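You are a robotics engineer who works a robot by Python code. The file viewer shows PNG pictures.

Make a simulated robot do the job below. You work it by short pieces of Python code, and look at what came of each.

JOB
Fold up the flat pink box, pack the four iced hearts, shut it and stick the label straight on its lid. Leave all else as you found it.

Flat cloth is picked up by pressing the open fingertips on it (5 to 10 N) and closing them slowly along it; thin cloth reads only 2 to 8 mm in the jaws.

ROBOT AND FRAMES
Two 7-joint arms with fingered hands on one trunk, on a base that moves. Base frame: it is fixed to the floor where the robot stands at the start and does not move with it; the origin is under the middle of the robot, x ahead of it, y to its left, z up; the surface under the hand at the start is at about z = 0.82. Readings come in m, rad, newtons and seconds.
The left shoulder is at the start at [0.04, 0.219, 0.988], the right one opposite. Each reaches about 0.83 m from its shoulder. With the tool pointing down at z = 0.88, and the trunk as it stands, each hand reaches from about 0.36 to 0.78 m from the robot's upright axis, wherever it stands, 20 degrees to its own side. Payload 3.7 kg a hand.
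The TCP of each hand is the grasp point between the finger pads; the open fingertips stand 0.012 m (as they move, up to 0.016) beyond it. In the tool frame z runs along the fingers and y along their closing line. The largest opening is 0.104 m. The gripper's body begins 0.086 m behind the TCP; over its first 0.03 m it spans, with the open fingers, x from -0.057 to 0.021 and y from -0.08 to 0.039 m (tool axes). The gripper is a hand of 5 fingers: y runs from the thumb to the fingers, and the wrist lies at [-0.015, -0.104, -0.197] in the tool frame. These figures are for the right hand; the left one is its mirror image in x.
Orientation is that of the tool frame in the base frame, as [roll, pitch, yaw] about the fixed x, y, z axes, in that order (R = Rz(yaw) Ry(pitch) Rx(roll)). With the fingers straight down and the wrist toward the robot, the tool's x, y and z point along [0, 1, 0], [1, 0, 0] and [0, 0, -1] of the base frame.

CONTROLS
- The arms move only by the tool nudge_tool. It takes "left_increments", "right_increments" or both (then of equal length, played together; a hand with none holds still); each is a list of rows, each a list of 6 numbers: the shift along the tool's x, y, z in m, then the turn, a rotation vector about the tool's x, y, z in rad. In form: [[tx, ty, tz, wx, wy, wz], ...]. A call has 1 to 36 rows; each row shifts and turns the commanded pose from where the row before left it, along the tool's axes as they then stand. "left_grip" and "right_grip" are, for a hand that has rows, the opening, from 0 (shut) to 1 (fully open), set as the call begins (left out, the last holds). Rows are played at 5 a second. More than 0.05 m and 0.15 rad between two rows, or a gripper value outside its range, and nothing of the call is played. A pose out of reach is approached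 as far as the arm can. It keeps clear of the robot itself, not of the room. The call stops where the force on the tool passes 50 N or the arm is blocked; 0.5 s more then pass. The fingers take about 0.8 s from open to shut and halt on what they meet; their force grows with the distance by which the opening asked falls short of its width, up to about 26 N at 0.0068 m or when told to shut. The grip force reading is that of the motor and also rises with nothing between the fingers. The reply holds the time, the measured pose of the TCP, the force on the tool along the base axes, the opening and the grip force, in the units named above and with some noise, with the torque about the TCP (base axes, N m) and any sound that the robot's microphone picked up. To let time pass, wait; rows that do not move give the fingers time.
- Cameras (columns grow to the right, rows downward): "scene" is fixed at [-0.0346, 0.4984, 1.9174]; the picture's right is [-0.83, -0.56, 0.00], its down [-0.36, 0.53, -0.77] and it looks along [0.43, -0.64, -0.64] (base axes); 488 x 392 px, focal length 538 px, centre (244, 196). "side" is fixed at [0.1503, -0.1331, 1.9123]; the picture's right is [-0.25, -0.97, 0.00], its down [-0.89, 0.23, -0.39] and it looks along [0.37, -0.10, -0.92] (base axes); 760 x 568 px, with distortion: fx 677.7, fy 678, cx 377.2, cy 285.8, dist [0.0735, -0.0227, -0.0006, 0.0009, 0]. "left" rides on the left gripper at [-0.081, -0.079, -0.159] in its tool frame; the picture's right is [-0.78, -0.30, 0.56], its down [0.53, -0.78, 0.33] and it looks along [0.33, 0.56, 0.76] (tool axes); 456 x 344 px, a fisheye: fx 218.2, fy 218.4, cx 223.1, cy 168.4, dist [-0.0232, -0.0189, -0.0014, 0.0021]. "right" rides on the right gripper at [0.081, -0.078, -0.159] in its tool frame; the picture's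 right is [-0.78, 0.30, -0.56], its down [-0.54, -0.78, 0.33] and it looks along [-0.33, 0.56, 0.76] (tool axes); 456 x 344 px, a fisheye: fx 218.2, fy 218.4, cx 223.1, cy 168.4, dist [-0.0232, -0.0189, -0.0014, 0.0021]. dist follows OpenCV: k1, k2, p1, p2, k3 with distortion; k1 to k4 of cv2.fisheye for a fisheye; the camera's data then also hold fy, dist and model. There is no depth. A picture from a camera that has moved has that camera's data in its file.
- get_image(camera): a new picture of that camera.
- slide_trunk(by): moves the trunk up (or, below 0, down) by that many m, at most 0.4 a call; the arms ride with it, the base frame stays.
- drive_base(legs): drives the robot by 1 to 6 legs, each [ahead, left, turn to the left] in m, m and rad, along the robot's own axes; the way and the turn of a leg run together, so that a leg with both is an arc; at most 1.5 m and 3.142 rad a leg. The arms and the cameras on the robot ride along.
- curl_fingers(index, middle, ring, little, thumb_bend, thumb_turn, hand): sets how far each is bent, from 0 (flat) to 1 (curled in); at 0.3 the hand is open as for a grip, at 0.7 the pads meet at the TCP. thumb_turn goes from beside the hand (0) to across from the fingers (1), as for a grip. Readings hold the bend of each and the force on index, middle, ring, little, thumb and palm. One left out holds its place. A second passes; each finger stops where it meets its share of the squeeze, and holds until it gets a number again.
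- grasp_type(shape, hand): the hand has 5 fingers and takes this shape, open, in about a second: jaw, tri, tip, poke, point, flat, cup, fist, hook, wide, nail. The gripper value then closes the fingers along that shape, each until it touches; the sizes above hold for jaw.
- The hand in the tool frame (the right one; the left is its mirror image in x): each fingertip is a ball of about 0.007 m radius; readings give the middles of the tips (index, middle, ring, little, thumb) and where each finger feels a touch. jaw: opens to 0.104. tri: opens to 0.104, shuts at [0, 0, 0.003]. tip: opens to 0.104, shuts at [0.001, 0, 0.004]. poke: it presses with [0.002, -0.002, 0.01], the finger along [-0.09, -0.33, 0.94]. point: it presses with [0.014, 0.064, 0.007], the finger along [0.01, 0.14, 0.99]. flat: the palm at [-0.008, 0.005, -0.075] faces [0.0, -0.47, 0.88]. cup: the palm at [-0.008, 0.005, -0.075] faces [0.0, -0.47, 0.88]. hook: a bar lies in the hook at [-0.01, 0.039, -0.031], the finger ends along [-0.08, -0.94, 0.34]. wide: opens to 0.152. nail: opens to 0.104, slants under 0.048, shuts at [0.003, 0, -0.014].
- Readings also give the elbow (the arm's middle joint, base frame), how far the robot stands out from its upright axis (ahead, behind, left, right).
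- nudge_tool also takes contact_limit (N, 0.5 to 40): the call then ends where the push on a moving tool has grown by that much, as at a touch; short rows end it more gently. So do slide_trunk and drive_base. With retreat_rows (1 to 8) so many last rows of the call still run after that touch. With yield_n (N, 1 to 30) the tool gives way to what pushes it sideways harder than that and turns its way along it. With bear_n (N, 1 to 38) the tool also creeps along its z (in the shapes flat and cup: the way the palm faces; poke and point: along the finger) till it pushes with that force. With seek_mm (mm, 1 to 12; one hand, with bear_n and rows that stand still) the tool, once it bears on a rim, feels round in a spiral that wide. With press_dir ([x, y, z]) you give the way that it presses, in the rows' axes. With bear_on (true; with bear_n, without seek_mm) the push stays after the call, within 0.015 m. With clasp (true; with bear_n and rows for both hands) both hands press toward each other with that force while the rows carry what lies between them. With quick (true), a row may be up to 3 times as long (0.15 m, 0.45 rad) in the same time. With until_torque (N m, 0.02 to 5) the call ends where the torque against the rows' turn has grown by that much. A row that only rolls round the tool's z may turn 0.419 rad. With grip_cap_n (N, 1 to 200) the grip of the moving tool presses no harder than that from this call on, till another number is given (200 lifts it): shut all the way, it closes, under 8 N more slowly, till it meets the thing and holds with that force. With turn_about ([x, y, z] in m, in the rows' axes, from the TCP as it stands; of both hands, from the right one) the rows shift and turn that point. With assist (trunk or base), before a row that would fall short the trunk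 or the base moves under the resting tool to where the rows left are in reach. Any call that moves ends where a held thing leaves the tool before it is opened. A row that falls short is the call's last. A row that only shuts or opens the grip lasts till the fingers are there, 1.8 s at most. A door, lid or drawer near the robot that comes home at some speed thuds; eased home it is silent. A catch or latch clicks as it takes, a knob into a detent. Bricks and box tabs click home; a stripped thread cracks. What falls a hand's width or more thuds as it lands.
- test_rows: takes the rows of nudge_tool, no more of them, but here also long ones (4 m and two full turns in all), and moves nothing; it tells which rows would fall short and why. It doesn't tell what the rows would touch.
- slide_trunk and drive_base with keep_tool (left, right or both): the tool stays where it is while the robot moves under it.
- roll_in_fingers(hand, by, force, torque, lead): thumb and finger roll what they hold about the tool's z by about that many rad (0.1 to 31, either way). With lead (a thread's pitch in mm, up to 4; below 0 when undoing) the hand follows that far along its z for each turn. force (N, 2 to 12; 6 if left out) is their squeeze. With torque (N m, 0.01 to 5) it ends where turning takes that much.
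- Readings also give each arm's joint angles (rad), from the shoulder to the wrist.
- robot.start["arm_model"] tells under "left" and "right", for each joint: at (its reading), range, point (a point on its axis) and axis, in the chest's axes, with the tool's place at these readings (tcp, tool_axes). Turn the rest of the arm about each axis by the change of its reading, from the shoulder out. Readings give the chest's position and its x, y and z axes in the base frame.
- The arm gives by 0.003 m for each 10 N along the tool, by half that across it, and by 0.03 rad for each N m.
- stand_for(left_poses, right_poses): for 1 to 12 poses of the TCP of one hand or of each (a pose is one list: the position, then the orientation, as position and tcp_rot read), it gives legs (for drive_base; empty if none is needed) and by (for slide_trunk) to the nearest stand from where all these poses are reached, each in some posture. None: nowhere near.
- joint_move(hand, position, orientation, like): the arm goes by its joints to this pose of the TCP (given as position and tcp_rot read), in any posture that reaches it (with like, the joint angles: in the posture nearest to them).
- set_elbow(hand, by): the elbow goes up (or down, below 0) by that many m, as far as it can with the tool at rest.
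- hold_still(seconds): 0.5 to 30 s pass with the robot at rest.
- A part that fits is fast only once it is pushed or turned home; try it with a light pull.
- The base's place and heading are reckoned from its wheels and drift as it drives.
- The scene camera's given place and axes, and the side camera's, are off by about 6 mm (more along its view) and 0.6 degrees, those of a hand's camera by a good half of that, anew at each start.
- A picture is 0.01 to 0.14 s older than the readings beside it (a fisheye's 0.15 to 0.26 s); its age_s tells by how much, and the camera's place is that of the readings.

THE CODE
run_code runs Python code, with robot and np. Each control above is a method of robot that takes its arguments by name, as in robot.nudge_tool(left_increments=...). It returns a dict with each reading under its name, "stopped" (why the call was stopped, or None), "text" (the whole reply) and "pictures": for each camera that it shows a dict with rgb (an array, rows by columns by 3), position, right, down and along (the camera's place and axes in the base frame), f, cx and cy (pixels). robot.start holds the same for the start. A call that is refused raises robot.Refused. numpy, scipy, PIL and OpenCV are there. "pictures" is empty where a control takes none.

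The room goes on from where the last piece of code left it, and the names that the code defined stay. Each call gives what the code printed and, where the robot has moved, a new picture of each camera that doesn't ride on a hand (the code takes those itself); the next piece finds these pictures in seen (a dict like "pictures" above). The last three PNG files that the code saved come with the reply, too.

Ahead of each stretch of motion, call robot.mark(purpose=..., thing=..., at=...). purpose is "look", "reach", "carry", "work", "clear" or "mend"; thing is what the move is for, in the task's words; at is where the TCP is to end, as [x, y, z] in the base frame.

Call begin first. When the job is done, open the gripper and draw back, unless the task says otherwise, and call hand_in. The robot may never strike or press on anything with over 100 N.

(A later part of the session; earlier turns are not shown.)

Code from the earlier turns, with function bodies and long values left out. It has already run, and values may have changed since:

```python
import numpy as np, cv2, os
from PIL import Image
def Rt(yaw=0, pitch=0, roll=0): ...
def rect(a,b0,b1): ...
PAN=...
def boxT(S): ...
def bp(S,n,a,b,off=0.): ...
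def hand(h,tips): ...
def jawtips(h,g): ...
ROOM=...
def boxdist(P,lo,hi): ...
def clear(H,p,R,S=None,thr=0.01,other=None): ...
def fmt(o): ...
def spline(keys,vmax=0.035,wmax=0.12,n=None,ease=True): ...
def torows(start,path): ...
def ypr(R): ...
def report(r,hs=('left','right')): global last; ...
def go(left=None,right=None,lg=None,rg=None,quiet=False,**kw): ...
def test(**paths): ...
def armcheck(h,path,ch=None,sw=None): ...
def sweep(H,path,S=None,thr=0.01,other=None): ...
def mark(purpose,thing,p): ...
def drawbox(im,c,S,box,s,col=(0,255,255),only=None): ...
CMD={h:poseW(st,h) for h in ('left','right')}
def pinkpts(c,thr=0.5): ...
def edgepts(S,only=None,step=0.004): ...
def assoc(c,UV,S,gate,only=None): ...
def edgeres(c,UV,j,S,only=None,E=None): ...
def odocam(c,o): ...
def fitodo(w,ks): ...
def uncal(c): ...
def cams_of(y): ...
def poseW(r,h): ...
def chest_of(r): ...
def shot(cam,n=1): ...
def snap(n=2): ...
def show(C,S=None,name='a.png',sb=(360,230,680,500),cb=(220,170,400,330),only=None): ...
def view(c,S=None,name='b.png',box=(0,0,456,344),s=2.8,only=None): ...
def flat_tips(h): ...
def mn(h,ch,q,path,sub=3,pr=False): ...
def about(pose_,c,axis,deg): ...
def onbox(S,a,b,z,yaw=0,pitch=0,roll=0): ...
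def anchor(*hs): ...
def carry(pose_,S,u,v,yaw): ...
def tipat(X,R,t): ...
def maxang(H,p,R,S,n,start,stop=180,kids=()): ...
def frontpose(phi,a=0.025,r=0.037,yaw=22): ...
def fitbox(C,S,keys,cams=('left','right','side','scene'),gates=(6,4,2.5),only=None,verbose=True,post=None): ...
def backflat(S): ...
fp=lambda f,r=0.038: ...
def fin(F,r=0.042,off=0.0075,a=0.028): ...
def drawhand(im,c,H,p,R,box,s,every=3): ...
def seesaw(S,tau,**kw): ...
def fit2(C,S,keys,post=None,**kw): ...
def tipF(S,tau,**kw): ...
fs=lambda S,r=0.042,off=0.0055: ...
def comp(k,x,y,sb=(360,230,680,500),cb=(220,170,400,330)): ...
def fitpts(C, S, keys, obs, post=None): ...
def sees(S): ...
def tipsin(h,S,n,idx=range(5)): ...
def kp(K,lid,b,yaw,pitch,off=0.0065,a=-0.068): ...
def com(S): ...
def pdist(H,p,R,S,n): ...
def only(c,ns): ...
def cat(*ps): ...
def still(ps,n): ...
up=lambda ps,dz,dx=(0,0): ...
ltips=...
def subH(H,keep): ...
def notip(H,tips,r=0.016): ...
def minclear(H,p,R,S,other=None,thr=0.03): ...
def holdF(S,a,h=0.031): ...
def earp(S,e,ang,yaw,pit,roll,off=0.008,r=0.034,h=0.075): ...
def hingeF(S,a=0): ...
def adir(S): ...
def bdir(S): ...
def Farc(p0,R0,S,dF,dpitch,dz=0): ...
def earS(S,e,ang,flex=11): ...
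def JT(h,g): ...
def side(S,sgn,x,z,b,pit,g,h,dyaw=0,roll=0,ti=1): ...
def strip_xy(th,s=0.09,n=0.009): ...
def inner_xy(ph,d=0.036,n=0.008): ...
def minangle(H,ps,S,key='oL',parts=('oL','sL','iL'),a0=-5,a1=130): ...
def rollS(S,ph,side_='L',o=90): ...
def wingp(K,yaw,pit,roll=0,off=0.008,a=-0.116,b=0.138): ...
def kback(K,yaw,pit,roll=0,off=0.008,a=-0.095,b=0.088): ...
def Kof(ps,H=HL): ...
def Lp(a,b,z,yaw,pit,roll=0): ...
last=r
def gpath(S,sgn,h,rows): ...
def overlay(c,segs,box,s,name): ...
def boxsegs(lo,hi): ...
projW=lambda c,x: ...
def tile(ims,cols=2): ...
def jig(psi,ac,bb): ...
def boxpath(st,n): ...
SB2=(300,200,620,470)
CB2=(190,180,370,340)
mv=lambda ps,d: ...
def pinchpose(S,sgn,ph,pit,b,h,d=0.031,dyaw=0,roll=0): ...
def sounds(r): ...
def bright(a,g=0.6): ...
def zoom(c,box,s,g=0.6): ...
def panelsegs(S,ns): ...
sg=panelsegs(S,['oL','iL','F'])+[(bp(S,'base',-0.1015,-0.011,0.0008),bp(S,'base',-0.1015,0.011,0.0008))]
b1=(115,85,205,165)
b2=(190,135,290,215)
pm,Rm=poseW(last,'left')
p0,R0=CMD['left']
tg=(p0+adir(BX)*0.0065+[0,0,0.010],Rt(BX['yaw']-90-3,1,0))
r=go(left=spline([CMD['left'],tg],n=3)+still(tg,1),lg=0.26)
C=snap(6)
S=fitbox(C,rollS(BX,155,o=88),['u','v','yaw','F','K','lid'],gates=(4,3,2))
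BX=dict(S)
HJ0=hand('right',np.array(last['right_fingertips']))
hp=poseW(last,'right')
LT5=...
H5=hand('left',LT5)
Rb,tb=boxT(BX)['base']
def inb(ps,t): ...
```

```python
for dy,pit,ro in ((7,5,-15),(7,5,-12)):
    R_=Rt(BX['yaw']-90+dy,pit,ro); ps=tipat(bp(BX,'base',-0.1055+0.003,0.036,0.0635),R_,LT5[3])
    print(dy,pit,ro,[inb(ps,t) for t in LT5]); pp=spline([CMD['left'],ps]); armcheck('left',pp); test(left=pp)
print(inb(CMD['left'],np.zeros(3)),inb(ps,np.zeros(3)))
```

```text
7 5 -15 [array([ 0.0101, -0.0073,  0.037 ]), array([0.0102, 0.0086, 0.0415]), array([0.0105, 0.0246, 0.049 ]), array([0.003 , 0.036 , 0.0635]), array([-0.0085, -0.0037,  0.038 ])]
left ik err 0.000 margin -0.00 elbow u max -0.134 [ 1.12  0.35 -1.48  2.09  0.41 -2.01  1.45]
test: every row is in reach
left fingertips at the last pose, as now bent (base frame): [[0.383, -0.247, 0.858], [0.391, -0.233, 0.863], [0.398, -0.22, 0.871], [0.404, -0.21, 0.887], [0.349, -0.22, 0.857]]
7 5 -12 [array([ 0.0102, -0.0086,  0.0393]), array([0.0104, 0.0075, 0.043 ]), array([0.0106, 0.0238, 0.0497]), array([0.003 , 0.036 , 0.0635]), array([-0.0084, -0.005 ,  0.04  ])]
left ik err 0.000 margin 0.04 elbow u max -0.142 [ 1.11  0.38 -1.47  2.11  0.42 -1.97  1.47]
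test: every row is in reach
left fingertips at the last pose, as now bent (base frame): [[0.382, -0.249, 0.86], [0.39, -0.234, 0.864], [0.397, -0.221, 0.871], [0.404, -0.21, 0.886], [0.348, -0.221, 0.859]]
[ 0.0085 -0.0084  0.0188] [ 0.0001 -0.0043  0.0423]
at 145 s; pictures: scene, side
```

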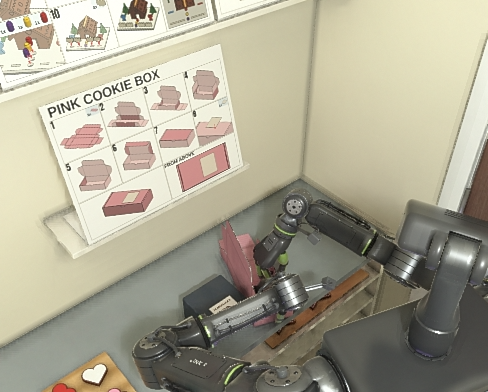

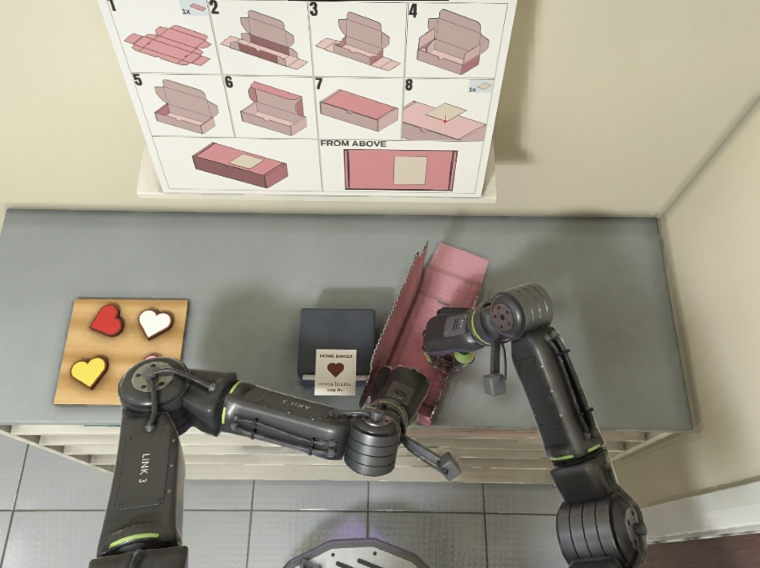

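```python
R_=Rt(BX['yaw']-90+7,5,-15); ps=tipat(bp(BX,'base',-0.1055+0.0038,0.035,0.0645),R_,LT5[3])
pre_=(ps[0]+adir(BX)*0.004,R_)
mark('mend','left side wall of the pink box',ps[0])
r=go(left=spline([CMD['left'],pre_],n=4),lg=0.2)
r=go(left=spline([pre_,ps],n=2)+still(ps,3),lg=0,grip_cap_n=8)
print(r['left_grasp_force'],r['left_gripper_width'],r['left_fingertips'],sounds(r)); tipsin('left',BX,'base')
C=snap(4)
b1=(115,65,225,165)
Image.fromarray(tile([zoom(C['right'],b1,7),zoom(C['left'],(150,110,290,230),5.5)])).save('a.png')
```

```text
t=147.5 stopped=None
  left p [0.1363 0.4168 0.8629] ypr [-14.9   4.8 -14.9] dcmd [0.4 0.1 1.1] F [ 0.7 -1.1  0.5] w 0.0133 ff [0.4, 0.1, 0.4, 0.0, 0.9, 0.1] elb [-0.133  0.398  1.013] m0.01 sw72
  right p [0.2122 0.4865 0.8489] ypr [ 75.9 -10.2  -4.2] dcmd [ 1.4 -1.3 -0.6] F [0.4 0.1 6.7] w 0.0004 ff [15.9, 2.8, 3.2, 0.0, 21.8, 0.0] elb [0.371 0.231 0.999] m0.41 sw43
  > left_touch: [[-0.0063, 0.0082, 0.0076], -, [0.0269, 0.0053, 0.003], -, [-0.0012, -0.0077, 0.0028]] | right_touch: [[0.0066, 0.0008, 0.0038], [-0.0111, -0.0021, 0.0047], [-0.0277, -0.0056, 0.0006], -, [0.0, -0.0032, 0.0012]] | left joints allow a turn about the tool's z of: [2.793, -1.222]
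t=149.7 stopped=None
  left p [0.135  0.414  0.8613] ypr [-15.1   4.8 -14.8] dcmd [ 0.6  1.  -0.5] F [ 1.4 -0.1 -2. ] w 0.0067 ff [1.8, 1.9, 2.4, 0.1, 5.6, 0.0] elb [-0.137  0.397  1.012] m0.01 sw71
  right p [0.2121 0.4863 0.8489] ypr [ 75.9 -10.2  -4.2] dcmd [ 1.2 -1.5 -0.6] F [-0.2  0.1  6. ] w 0.0004 ff [16.0, 2.7, 3.5, 0.0, 21.8, 0.0] elb [0.371 0.231 0.999] m0.41 sw43
  > left_touch: [[-0.0045, 0.0036, 0.0041], [0.011, 0.0048, 0.004], [0.0282, 0.0058, 0.0003], -, [-0.0004, -0.004, 0.0031]] | right_touch: [[0.007, 0.0015, 0.0042], [-0.0119, -0.0025, 0.0045], [-0.027, -0.0051, 0.0008], -, [0.0005, -0.0024, 0.0011]] | left joints allow a turn about the tool's z of: [2.793, -1.396]
8.0 0.0067 [[-0.0062, 0.0085, 0.0045], [0.0105, 0.0101, 0.0034], [0.0278, 0.0113, -0.0006], [0.0435, 0.0077, -0.0123], [0.0004, -0.0089, 0.0016]] []
left 0 [0.1422 0.4213 0.8561] in base [-0.0943 -0.0083  0.0355]
left 1 [0.1273 0.4268 0.8615] in base [-0.0946  0.0076  0.041 ]
left 2 [0.1123 0.4317 0.8699] in base [-0.0955  0.0233  0.0493]
left 3 [0.0993 0.4305 0.8849] in base [-0.1015  0.035   0.0643]
left 4 [0.1318 0.4058 0.8591] in base [-0.1124 -0.0043  0.0386]
at 150 s; pictures: scene, side, a.png
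```

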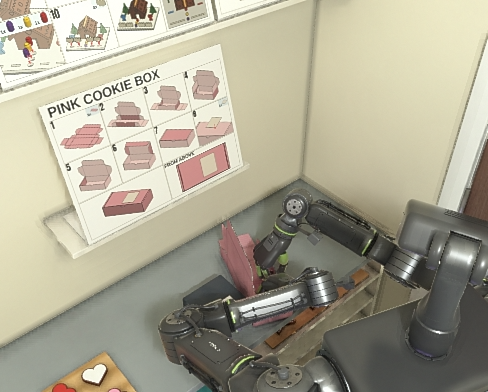

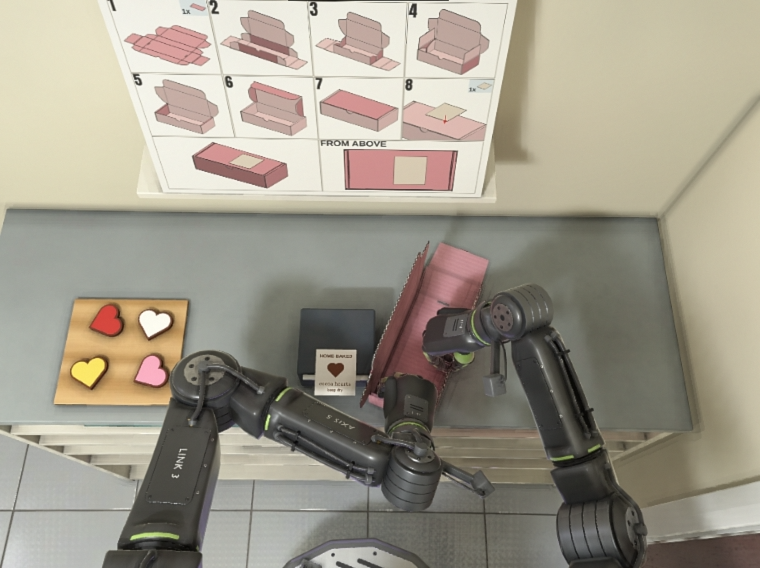

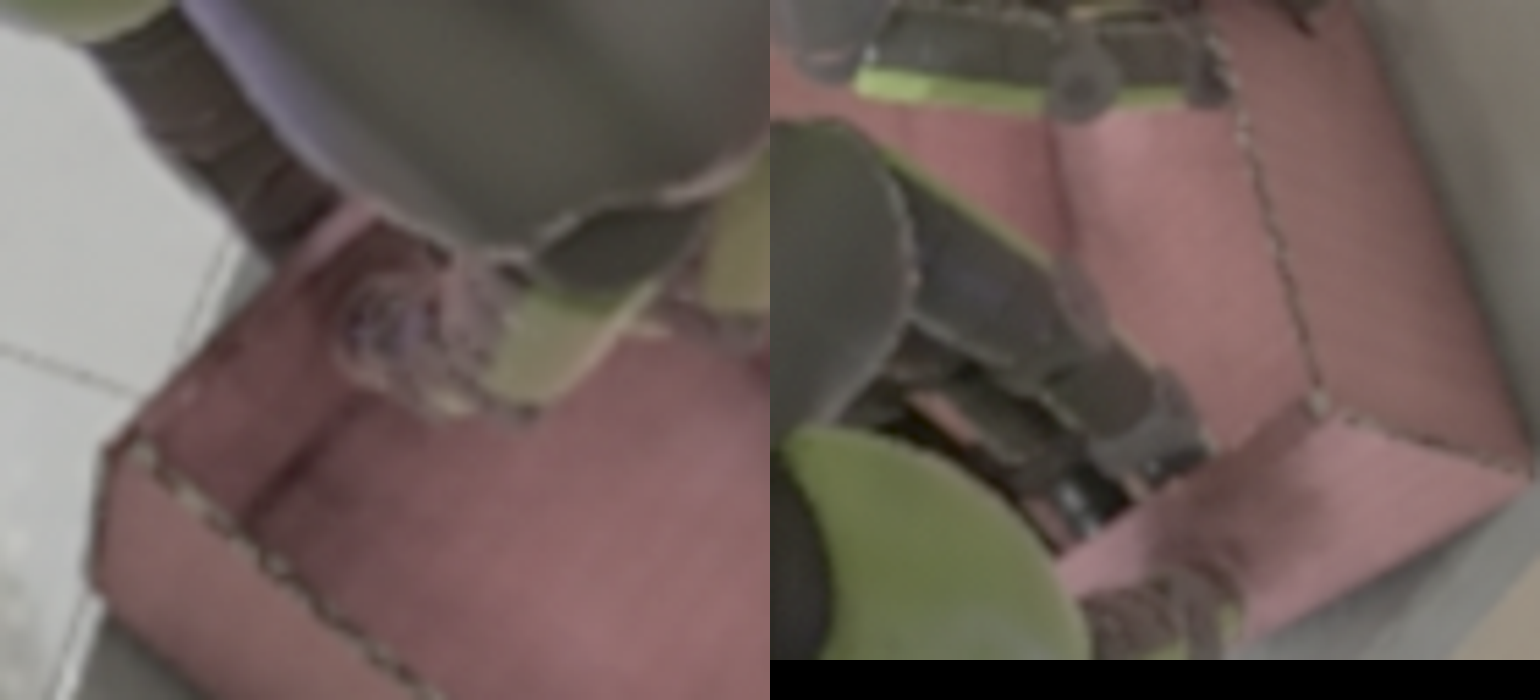

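```python
p0,R0=CMD['left']; tg=(p0+[0,0,-0.013],R0)
mark('work','left side wall of the pink box',tg[0])
r=go(left=spline([(p0,R0),tg],n=5,ease=False))
print(r['left_grasp_force'],r['left_gripper_width'],r['left_fingertips'],sounds(r)); tipsin('left',BX,'base')
```

```text
t=151.1 stopped=None
  left p [0.1354 0.4126 0.8568] ypr [-14.9   5.5 -15.4] dcmd [ 1.  -0.4  8. ] F [-0.5 -1.  14.3] w 0.0064 ff [1.1, 2.0, 2.7, 5.5, 8.2, 0.1] elb [-0.137  0.398  1.012] m0.02 sw72
  right p [0.212  0.4862 0.8489] ypr [ 75.9 -10.2  -4.2] dcmd [ 1.2 -1.7 -0.6] F [-0.6  0.7  6.4] w 0.0004 ff [16.0, 2.9, 3.5, 0.0, 21.6, 0.0] elb [0.371 0.232 1.001] m0.41 sw43
  > left_touch: [[-0.0047, 0.0016, 0.0029], [0.0119, 0.0033, 0.0029], [0.0278, 0.0059, -0.001], [0.0451, 0.0067, -0.0047], [0.0011, -0.0044, 0.0027]] | right_touch: [[0.0066, 0.0011, 0.0042], [-0.0109, -0.0015, 0.0036], [-0.0276, -0.0049, 0.0006], -, [-0.0001, -0.0033, 0.0011]] | left joints allow a turn about the tool's z of: [2.793, -1.222]
7.9 0.0064 [[-0.005, 0.0071, 0.0027], [0.0112, 0.0086, 0.0023], [0.0278, 0.0113, -0.0006], [0.0423, 0.0062, -0.0121], [0.0008, -0.0089, 0.0018]] []
left 0 [0.1414 0.4185 0.8535] in base [-0.0971 -0.0086  0.033 ]
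left 1 [0.1268 0.4239 0.8583] in base [-0.0974  0.0069  0.0378]
left 2 [0.1128 0.4302 0.8658] in base [-0.0968  0.0223  0.0452]
left 3 [0.1005 0.4271 0.8802] in base [-0.1043  0.0326  0.0596]
left 4 [0.1317 0.4046 0.8545] in base [-0.1136 -0.0048  0.0339]
at 151 s; pictures: scene, side
```

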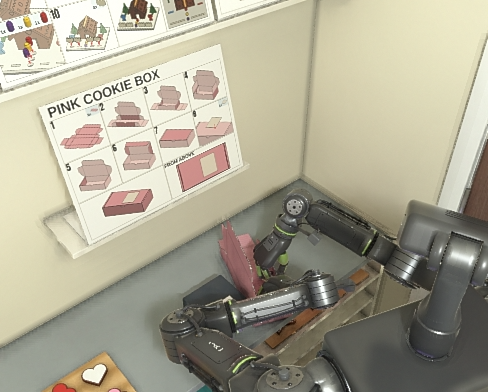

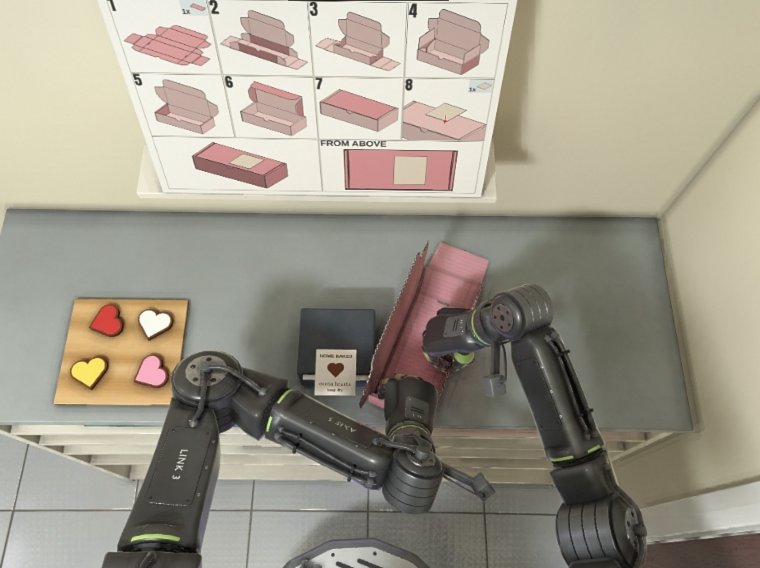

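```python
p0,R0=CMD['left']; tg=(p0+[0,0,-0.009]+adir(BX)*0.002,R0)
r=go(left=spline([(p0,R0),tg],n=4,ease=False))
print(r['left_grasp_force'],r['left_gripper_width'],r['left_fingertips'],sounds(r)); tipsin('left',BX,'base')
C=snap(4)
Image.fromarray(tile([zoom(C['right'],b1,7),zoom(C['left'],(150,110,290,230),5.5)])).save('a.png')
```

```text
t=152.8 stopped=None
  left p [0.1372 0.4135 0.8528] ypr [-15.1   5.8 -16.2] dcmd [ 2.  -1.3 13. ] F [ 1.1 -4.9 24. ] w 0.0057 ff [1.9, 1.3, 0.8, 15.1, 10.3, 0.1] elb [-0.136  0.396  1.014] m0.02 sw73
  right p [0.2124 0.486  0.849 ] ypr [ 75.9 -10.1  -4.1] dcmd [ 1.5 -1.8 -0.5] F [-0.8  3.4  6. ] w 0.0004 ff [16.2, 3.0, 3.6, 0.0, 21.5, 0.0] elb [0.371 0.232 1.001] m0.41 sw43
  > left_touch: [[-0.0054, 0.0006, 0.0018], [0.0131, 0.0038, 0.0032], [0.0297, 0.0045, -0.0002], [0.0458, 0.0065, -0.0051], [0.0009, -0.0057, 0.003]] | right_touch: [[0.0067, 0.002, 0.0045], [-0.0113, -0.0019, 0.0041], [-0.0258, -0.0053, 0.0014], -, [-0.0003, -0.0027, 0.0012]] | left joints allow a turn about the tool's z of: [2.793, -1.222] | heard: click
8.1 0.0057 [[-0.0063, 0.0056, 0.0026], [0.0112, 0.0086, 0.0023], [0.0278, 0.0113, -0.0006], [0.0443, 0.0073, -0.0111], [0.0021, -0.01, 0.0017]] ['heard: click']
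left 0 [0.144  0.4177 0.8491] in base [-0.0968 -0.0113  0.0286]
left 1 [0.1287 0.4249 0.8545] in base [-0.0958  0.0056  0.034 ]
left 2 [0.1148 0.4312 0.8622] in base [-0.0952  0.0208  0.0416]
left 3 [0.1009 0.4297 0.8764] in base [-0.1017  0.0332  0.0559]
left 4 [0.132  0.4048 0.8508] in base [-0.1133 -0.0049  0.0302]
at 153 s; pictures: scene, side, a.png
```

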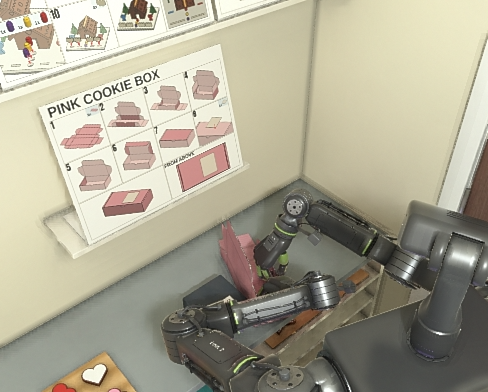

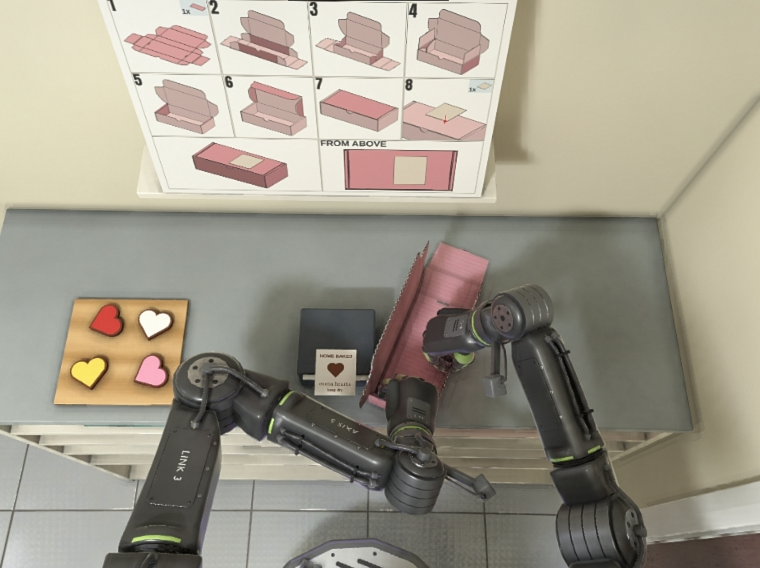

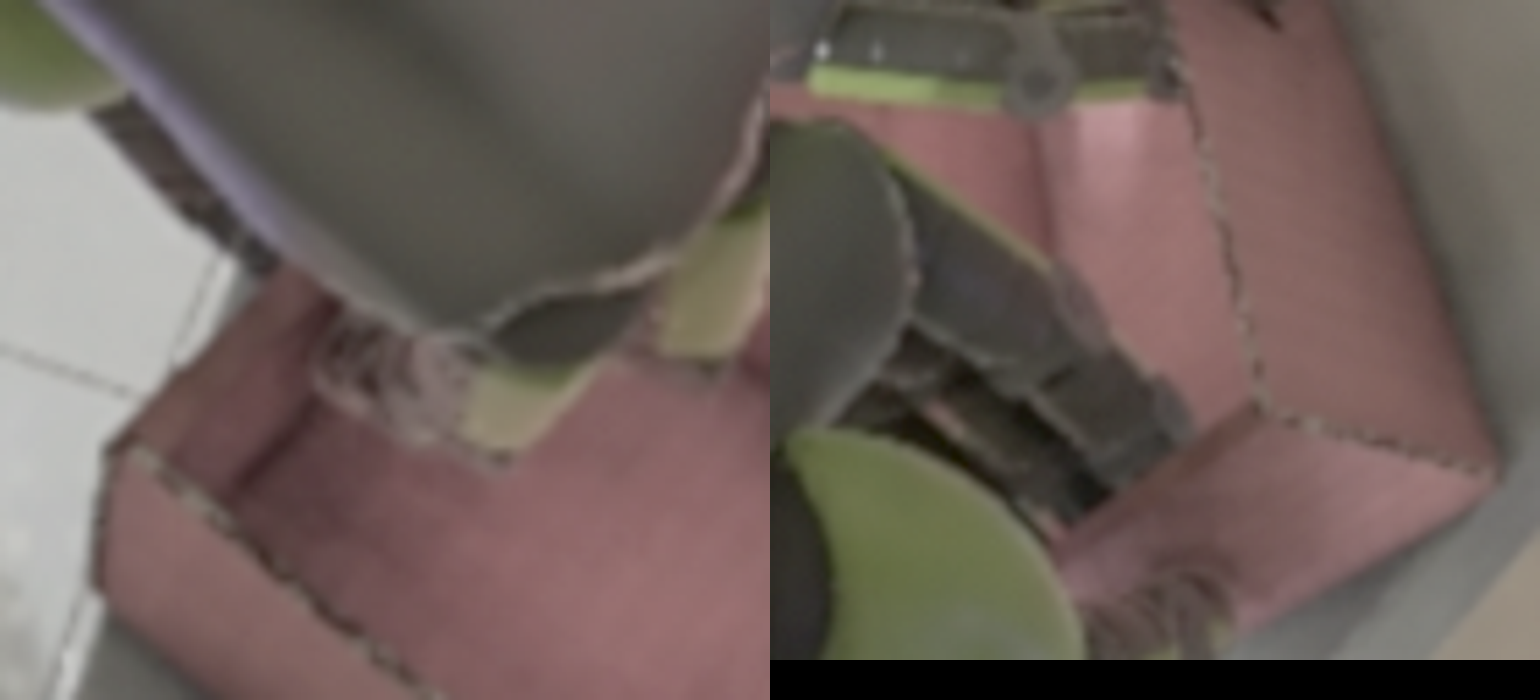

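```python
S=fitbox(C,rollS(BX,180),['u','v','yaw','F','K','lid'],gates=(4,3,2)); BX=dict(S,eKL=90,eFL=90)
pm,Rm=poseW(last,'left'); print(CMD['left'][0],pm,last['left_moment'])
HLp=hand('left',np.array(last['left_fingertips']))
rtips=ltips*[-1,1,1]; RI=rtips[0]; HRp=hand('right',rtips); HRn=notip(HRp,RI)
B3=dict(BX,u=0.245,v=0.479,yaw=-35,K=88,F=88)
Lh=carry((pm,Rm),BX,B3['u'],B3['v'],B3['yaw']); print(Lh[0],ypr(Lh[1]),fmt(only(clear(HLp,*Lh,B3,thr=0.04),list(ROOM))))
def earR(S,e,ang,yaw,pit,roll,off=0.008,r=0.033,h=0.0755):
    S_=dict(S); S_[e]=ang; sg=1 if e[1]=='K' else -1
    return tipat(bp(S_,e,(0.1037+r),sg*h,-off),Rt(S['yaw']+yaw,pit,roll),RI)
for e,plan in (('eKR',[(-5,103,-20,-12),(25,100,-16,-9),(55,94,-12,-3),(90,86,-8,6),(125,79,-9,20),(150,73,-10,27),(174,68,-10,30)]),('eFR',[(0,80,-7,20),(45,87,-7,8),(90,93,-7,0),(130,99,-8,-5),(155,103,-10,-9),(172,106,-12,-12)])):
    ks=[]
    for ang,y,p_,ro in plan:
        S_=dict(B3,eKR=90 if e=='eFR' else 0); S_[e]=ang; ps=earR(S_,e,ang,y,p_,ro); ks.append(ps)
        print(e,ang,ps[0].round(3),fmt(clear(HRn,*ps,S_,thr=0.015,other=(HLp,*Lh))))
    armcheck('right',spline([CMD['right']]+ks))
armcheck('left',spline([(pm,Rm),Lh]))
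```

```text
{'u': 0.1686, 'v': 0.512, 'yaw': 68.1, 'F': 90.4, 'K': 89.8, 'lid': 0.1, 'eKL': 93.4, 'eKR': -5.4, 'eFL': 88.5, 'oL': 90.0, 'sL': 90.0, 'iL': 90.0} med 0.32 {'left': (195, 449), 'right': (155, 338), 'side': (250, 2848), 'scene': (115, 1186)}
[0.1352 0.4149 0.8398] [0.1372 0.4135 0.8528] [0.65, -0.36, -0.11]
[0.1562 0.5319 0.8528] [-118.1935    5.7635  -16.1574] counter/index:23 counter/middle:28 counter/ring:36 counter/thumb:24 disp/thumb:22 disp/thumb1:17 ledge/wrist:39
eKR -5 [0.474 0.436 0.859] eKR/index:5 wallR/wrist:7
eKR 25 [0.464 0.415 0.854] eKR/index:6 wallR/wrist:6
eKR 55 [0.446 0.397 0.85 ] eKR/index:7
eKR 90 [0.42  0.387 0.847] eKR/index:9 wR/palm:12 wR/ring1:11
eKR 125 [0.398 0.391 0.851] eKR/index:10 wR/little1:6 wR/palm:6
eKR 150 [0.385 0.397 0.853] eKR/index:12 wR/little1:12 wR/palm:13
eKR 174 [0.38  0.406 0.853] K/index:15 eKR/index:12 wR/little:13 wR/little1:9 wR/palm:10 wR/ring1:15
right ik err 0.000 margin 0.15 elbow u max 0.495 [ 0.55  0.51 -0.63  2.02  0.39 -1.53 -0.27]
eFR 0 [0.39  0.3   0.847] eFR/index:7
eFR 45 [0.407 0.332 0.845] eFR/index:8
eFR 90 [0.403 0.365 0.844] eFR/index:9 wR/palm:14
eFR 130 [0.385 0.384 0.844] eFR/index:9 wR/little1:-5 wR/palm:-7 wR/ring1:13
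eFR 155 [0.373 0.389 0.846] eFR/index:8 lid/little1:5 lid/palm:4 wR/flange:14 wR/little:6 wR/little1:-3 wR/palm:-11
eFR 172 [0.364 0.39  0.848] F/index:11 eFR/index:7 eFR/index1:14 eKR/little:12 eKR/little1:10 eKR/middle1:14 eKR/ring:15 eKR/ring1:10 lid/little1:1 lid/palm:1 wR/flange:2 wR/little:6 wR/little1:1 wR/palm:-14
right ik err 0.000 margin 0.16 elbow u max 0.494 [ 0.88  0.42 -0.63  1.34  1.28 -1.85 -0.91]
left ik err 0.000 margin 0.08 elbow u max -0.138 [ 1.12  0.61 -1.21  1.39  1.77 -1.03 -1.28]
at 153 s; pictures: none, as the robot has not moved
```

```python
for ang in (0,45,90,130,155,172):
    S_=dict(B3,eKR=90,eFR=ang,K=89); out=[]
    for yaw in range(45,111,10):
        for pit in (-25,-15,-5,5):
            for roll in (-30,-15,0,15,30):
                ps=earR(S_,'eFR',ang,yaw,pit,roll); c=clear(HRn,*ps,S_,thr=0.02,other=(HLp,*Lh))
                own=min([v for k,v in c.items() if k[0] in('eFR','F') and k[1]=='index']+[0.02]); oth=min([v for k,v in c.items() if not(k[0] in('eFR','F') and k[1]=='index')]+[0.02])
                if own>0.0045 and oth>0.008: out.append((yaw,pit,roll))
    print(ang,len(out),out if ang>100 else [o for o in out if o[0] in (65,75)])
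```

```text
0 53 [(65, -25, 15), (65, -25, 30), (65, -15, 15), (65, -15, 30), (65, -5, 15), (65, -5, 30), (65, 5, 0), (65, 5, 15), (65, 5, 30), (75, -25, 15), (75, -25, 30), (75, -15, 15), (75, -15, 30), (75, -5, 15), (75, -5, 30), (75, 5, 15), (75, 5, 30)]
45 78 [(65, -25, 30), (65, -15, -15), (65, -15, 0), (65, -15, 15), (65, -15, 30), (65, -5, -15), (65, -5, 0), (65, -5, 15), (65, -5, 30), (65, 5, -15), (65, 5, 0), (65, 5, 15), (65, 5, 30), (75, -25, 30), (75, -15, 0), (75, -15, 15), (75, -15, 30), (75, -5, -15), (75, -5, 0), (75, -5, 15), (75, -5, 30), (75, 5, 0), (75, 5, 15), (75, 5, 30)]
90 74 [(65, -25, -30), (65, -25, -15), (65, -15, -30), (65, -15, -15), (65, -15, 0), (65, -5, -15), (65, -5, 0), (65, -5, 15), (65, -5, 30), (65, 5, -15), (65, 5, 0), (65, 5, 15), (65, 5, 30), (75, -25, -30), (75, -15, -30), (75, -15, -15), (75, -15, 0), (75, -15, 15), (75, -5, -15), (75, -5, 0), (75, -5, 15), (75, -5, 30), (75, 5, 0), (75, 5, 15), (75, 5, 30)]
130 38 [(45, -25, -30), (45, -25, -15), (45, -15, -30), (45, -15, -15), (45, -5, -30), (45, -5, -15), (45, 5, -15), (55, -25, -30), (55, -25, -15), (55, -15, -30), (55, -15, -15), (55, -5, -30), (55, -5, -15), (55, 5, -15), (65, -15, -30), (65, -15, -15), (65, -5, -30), (65, -5, -15), (65, 5, -15), (65, 5, 0), (75, -15, -30), (75, -5, -30), (75, -5, -15), (75, -5, 0), (75, 5, -15), (75, 5, 0), (85, -15, 0), (85, -5, -30), (85, -5, 0), (85, 5, -15), (85, 5, 0), (85, 5, 15), (95, -5, 15), (95, 5, 15), (95, 5, 30), (105, -5, 15), (105, -5, 30), (105, 5, 30)]
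155 19 [(45, -25, -30), (55, -25, -30), (55, -25, -15), (55, -15, -30), (55, -5, -30), (65, -25, -15), (65, -15, -30), (65, -15, -15), (65, -5, -30), (65, -5, -15), (75, -15, -15), (75, -5, -30), (75, -5, -15), (75, 5, -15), (85, 5, -15), (85, 5, 0), (95, -5, 0), (95, 5, 0), (105, 5, 15)]
172 10 [(55, -25, -30), (65, -25, -30), (65, -15, -30), (65, -5, -30), (75, -25, -15), (75, -15, -30), (75, -5, -30), (85, -15, -15), (85, -5, -15), (85, 5, -15)]
at 153 s; pictures: none, as the robot has not moved
```

```python
B3=dict(BX,u=0.242,v=0.481,yaw=-37,K=89,F=89)
anchor('right'); pr0=CMD['right']; HR3=hand('right',JT('right',0.3))
Rw=(np.array([0.465,0.335,0.945]),Rt(22,-12,0))
pR=[pr0]+spline([pr0,up(pr0,0.03)+(0.025,),(pr0[0]+[0.02,-0.003,0.06],Rt(72,-10,-3),0.03),(np.array([0.36,0.42,0.94]),Rt(45,-11,0),0.045),Rw+(0.045,)])
Lc=up(CMD['left'],0.0115)
pL=spline([CMD['left'],Lc],n=3)
st=[(BX['u'],BX['v'],BX['yaw']),(0.195,0.505,62),(0.235,0.505,35),(0.25,0.495,0),(B3['u'],B3['v'],B3['yaw'])]
bpth=boxpath(st,21); print(np.abs(np.diff(bpth[:,2])).max())
pC=[carry(Lc,BX,*q) for q in bpth]
sweep(HR3,pR[2:],BX,thr=0.02,other=(HLp,*Lc)); print(len(pR))
def boxroom(S,ns=('wL','lid','K','oL','iR','oR','wR','tuck','eKR')):
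    out={}
    for n in ns:
        P_=np.array([bp(S,n,a,b,0) for a,b in PAN[n][3]]); Q=np.concatenate([np.linspace(x,y,12) for x,y in zip(P_,np.roll(P_,1,0))]+[np.linspace(P_[0],P_[2],15)])
        for k in ('disp','label','wallB','wallR'):
            lo,hi=map(np.array,ROOM[k]); d=np.linalg.norm(np.maximum(np.maximum(lo-Q,Q-hi),0),axis=1).min()
            if d<0.02: out[(k,n)]=d
    return out
for i in range(0,21,2):
    S_=dict(BX,u=bpth[i][0],v=bpth[i][1],yaw=bpth[i][2],K=85); print(bpth[i].round(3),fmt(boxroom(S_)),'|',fmt(only(clear(HLp,*up(pC[i],0.002),S_,thr=0.025),('disp','label','ledge'))),'|',fmt(clear(HRp,*Rw,S_,thr=0.03)))
armcheck('left',pC); armcheck('right',pR)
```

```text
8.227473528521422
clear(10 rows): F/index:13@0 F/middle:15@0 F/ring:19@0 frame/wrist:12@9 other/index:15@0 other/index1:15@0
12
[ 0.17   0.511 67.787] disp/K:4 disp/lid:1 disp/wL:15 label/lid:18 label/wL:10 | disp/little:16 disp/little1:17 | frame/wrist:12
[ 0.184  0.507 65.169] disp/K:11 disp/lid:11 disp/wL:15 label/wL:17 |  | frame/wrist:12
[ 0.203  0.505 58.913] disp/K:19 disp/lid:17 disp/wL:17 |  | frame/wrist:12
[ 0.222  0.505 47.307] disp/wL:10 |  | frame/wrist:12
[ 0.237  0.505 32.526] disp/wL:8 |  | frame/wrist:12
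[ 0.246  0.501 16.433] disp/wL:16 | disp/thumb1:23 | frame/wrist:12
[0.25  0.495 0.258]  | disp/thumb:15 disp/thumb1:13 | frame/wrist:12
[  0.249   0.49  -14.235]  | disp/thumb:14 disp/thumb1:11 | frame/wrist:12
[  0.247   0.486 -26.079]  | disp/thumb:18 disp/thumb1:14 | frame/wrist:12
[  0.243   0.482 -34.07 ]  | disp/thumb:22 disp/thumb1:17 | frame/wrist:12
[  0.242   0.481 -37.   ]  | disp/thumb:24 disp/thumb1:19 | frame/wrist:12
left ik err 0.000 margin 0.05 elbow u max -0.130 [ 1.15  0.58 -1.22  1.32  1.8  -1.08 -1.33]
right ik err 0.000 margin 0.19 elbow u max 0.529 [ 0.72  0.75 -0.28  1.86  1.14 -1.82 -0.15]
at 153 s; pictures: none, as the robot has not moved
```

```python
Rw=(np.array([0.438,0.33,0.935]),Rt(26,-5,0))
pR=[pr0]+spline([pr0,up(pr0,0.03)+(0.025,),(pr0[0]+[0.02,-0.003,0.06],Rt(72,-10,-3),0.03),(np.array([0.35,0.42,0.935]),Rt(47,-8,0),0.045),Rw+(0.045,)])
sweep(HR3,pR[2:],BX,thr=0.02,other=(HLp,*Lc)); armcheck('right',pR)
pL=spline([CMD['left'],Lc],n=3); pL+=still(Lc,len(pR)-3)
mark('clear','front wall of the pink box',Rw[0]); r=go(left=pL,right=pR,lg=0,rg=0.3,grip_cap_n=200)
print(r['left_fingertips'],r['left_moment'])
C=snap(1); S=fitbox(C,BX,['u','v','yaw','F','K','lid'],gates=(8,4,3,2)); show(C,S,'a.png',SB2,CB2)
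```

```text
clear(10 rows): F/index:13@0 F/middle:15@0 F/ring:19@0 F/thumb:19@0 other/index:14@0 other/index1:14@0
right ik err 0.000 margin 0.30 elbow u max 0.524 [ 0.59  0.76 -0.21  1.98  1.18 -1.7  -0.18]
t=156.2 stopped=stopped in row 12 (right hand): the arm was blocked (forearm on something outside); the commanded pose is now the measured one
  left p [0.1359 0.4146 0.8537] ypr [-15.    5.1 -15.1] dcmd [ 0.7 -0.3  2.4] F [ 0.8 -0.4 -0.7] w 0.0034 ff [13.4, 6.7, 2.1, 0.3, 22.2, 0.1] elb [-0.135  0.396  1.016] m0.02 sw72
  right p [0.4016 0.3788 0.9337] ypr [35.4 -6.3  0.1] dcmd [-36.4  48.8  -1.3] F [ 0.  -0.1 -1. ] w 0.0292 ff [0.0, 0.1, 0.1, 0.0, 0.1, 0.0] elb [0.542 0.074 1.008] m0.47 sw55
  > left_touch: [[-0.0058, 0.0028, 0.0029], [0.0113, 0.003, 0.0032], [0.0279, 0.0041, -0.0013], [0.0432, 0.0046, -0.007], [0.0012, -0.0037, 0.0016]] | left joints allow a turn about the tool's z of: [4.363, -1.222] | right joints allow a turn about the tool's z of: [3.316, -2.793] | the right forearm leant on something, up to 41 N | stops so far: 1 | stopped in row 12 (right hand): the arm was blocked (forearm on something outside); the commanded pose is now the measured one
[[-0.0062, 0.0068, 0.0031], [0.0104, 0.0073, 0.0035], [0.0281, 0.0101, -0.0013], [0.043, 0.0065, -0.0123], [0.0012, -0.0079, 0.0025]] [0.0, 0.01, -0.05]
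{'u': 0.1781, 'v': 0.5114, 'yaw': 73.0, 'F': 107.6, 'K': 90.0, 'lid': -5.3, 'eKL': 90.0, 'eKR': -5.4, 'eFL': 90.0, 'oL': 90.0, 'sL': 90.0, 'iL': 90.0} med 0.24 {'left': (216, 554), 'right': (92, 236), 'side': (194, 2830), 'scene': (81, 1355)}
at 156 s; pictures: scene, side, a.png
```

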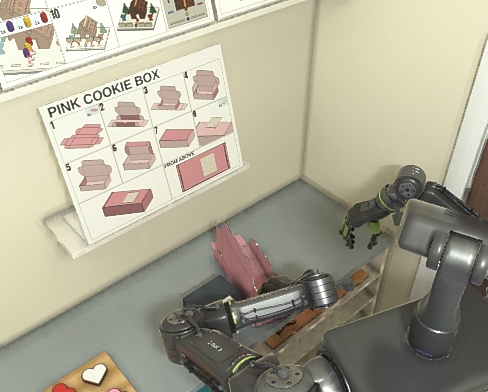

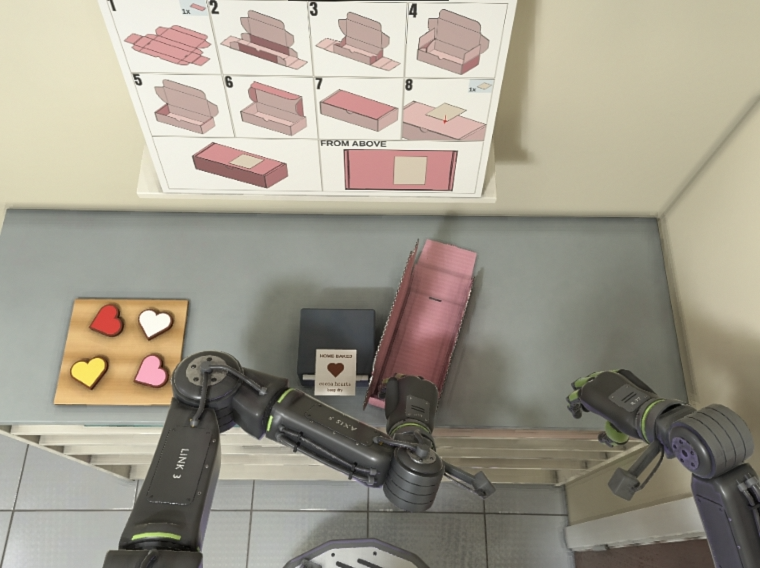

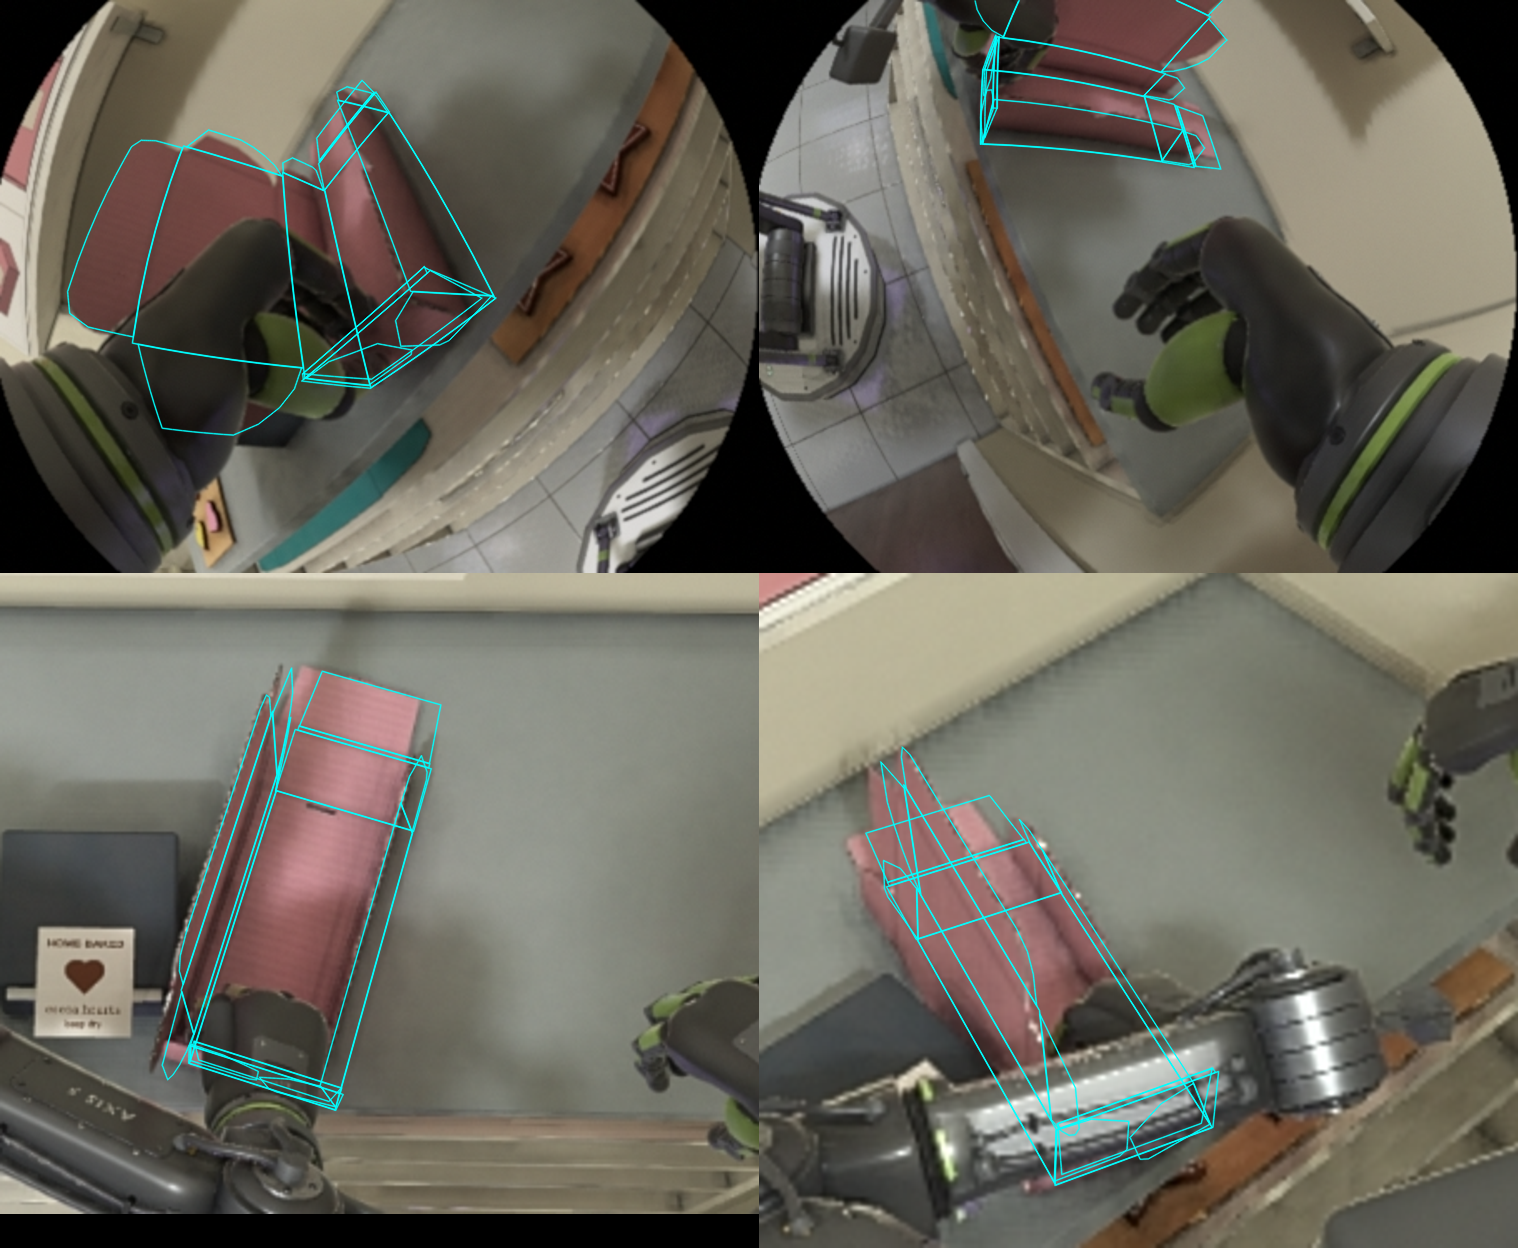

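```python
mark('mend','right elbow away from the wall',poseW(last,'right')[0])
r=robot.set_elbow(hand='right',by=-0.13); last=r; anchor('right'); report(r); print(r['right_joint angles'])
C=snap(2)
for u0,v0,y0,K0 in ((0.160,0.513,74,92),(0.158,0.514,75,94)):
    S=fitbox(C,dict(BX,u=u0,v=v0,yaw=y0,K=K0,F=87),['u','v','yaw','F','K','lid'],gates=(6,4,3,2))
show(C,S,'a.png',SB2,CB2)
```

```text
t=157.6 stopped=None
  left p [0.1363 0.4142 0.8536] ypr [-15.    5.1 -15.2] dcmd [ 0.4 -0.3 -0.1] F [-1.   0.  -0.2] w 0.0034 ff [13.3, 6.7, 1.8, 0.4, 21.8, 0.0] elb [-0.135  0.396  1.016] m0.03 sw72
  right p [0.4012 0.3776 0.9345] ypr [35.4 -6.2  0.1] dcmd [0. 0. 0.] F [ 0.2  0.1 -0.4] w 0.0292 ff [0.0, 0.0, 0.0, 0.1, 0.0, 0.1] elb [0.455 0.119 0.931] m0.05 sw22
  > left_touch: [[-0.0057, 0.0028, 0.0023], [0.0104, 0.004, 0.0027], [0.0265, 0.004, -0.0008], [0.0418, 0.0033, -0.0069], [0.0005, -0.0039, 0.0018]] | right hand out of reach, approached as far as the arm can: row 1 | the right forearm leant on something, up to 10 N | stops so far: 1
[0.691, 0.38, -0.14, 1.845, 0.93, -1.962, -0.412]
{'u': 0.1616, 'v': 0.5165, 'yaw': 73.4, 'F': 88.2, 'K': 92.5, 'lid': -1.8, 'eKL': 90.0, 'eKR': -5.4, 'eFL': 90.0, 'oL': 90.0, 'sL': 90.0, 'iL': 90.0} med 0.26 {'left': (288, 553), 'right': (153, 236), 'side': (268, 2845), 'scene': (164, 1260)}
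{'u': 0.1615, 'v': 0.5165, 'yaw': 73.4, 'F': 88.2, 'K': 92.5, 'lid': -1.9, 'eKL': 90.0, 'eKR': -5.4, 'eFL': 90.0, 'oL': 90.0, 'sL': 90.0, 'iL': 90.0} med 0.26 {'left': (288, 553), 'right': (153, 236), 'side': (268, 2845), 'scene': (164, 1260)}
at 158 s; pictures: scene, side, a.png
```

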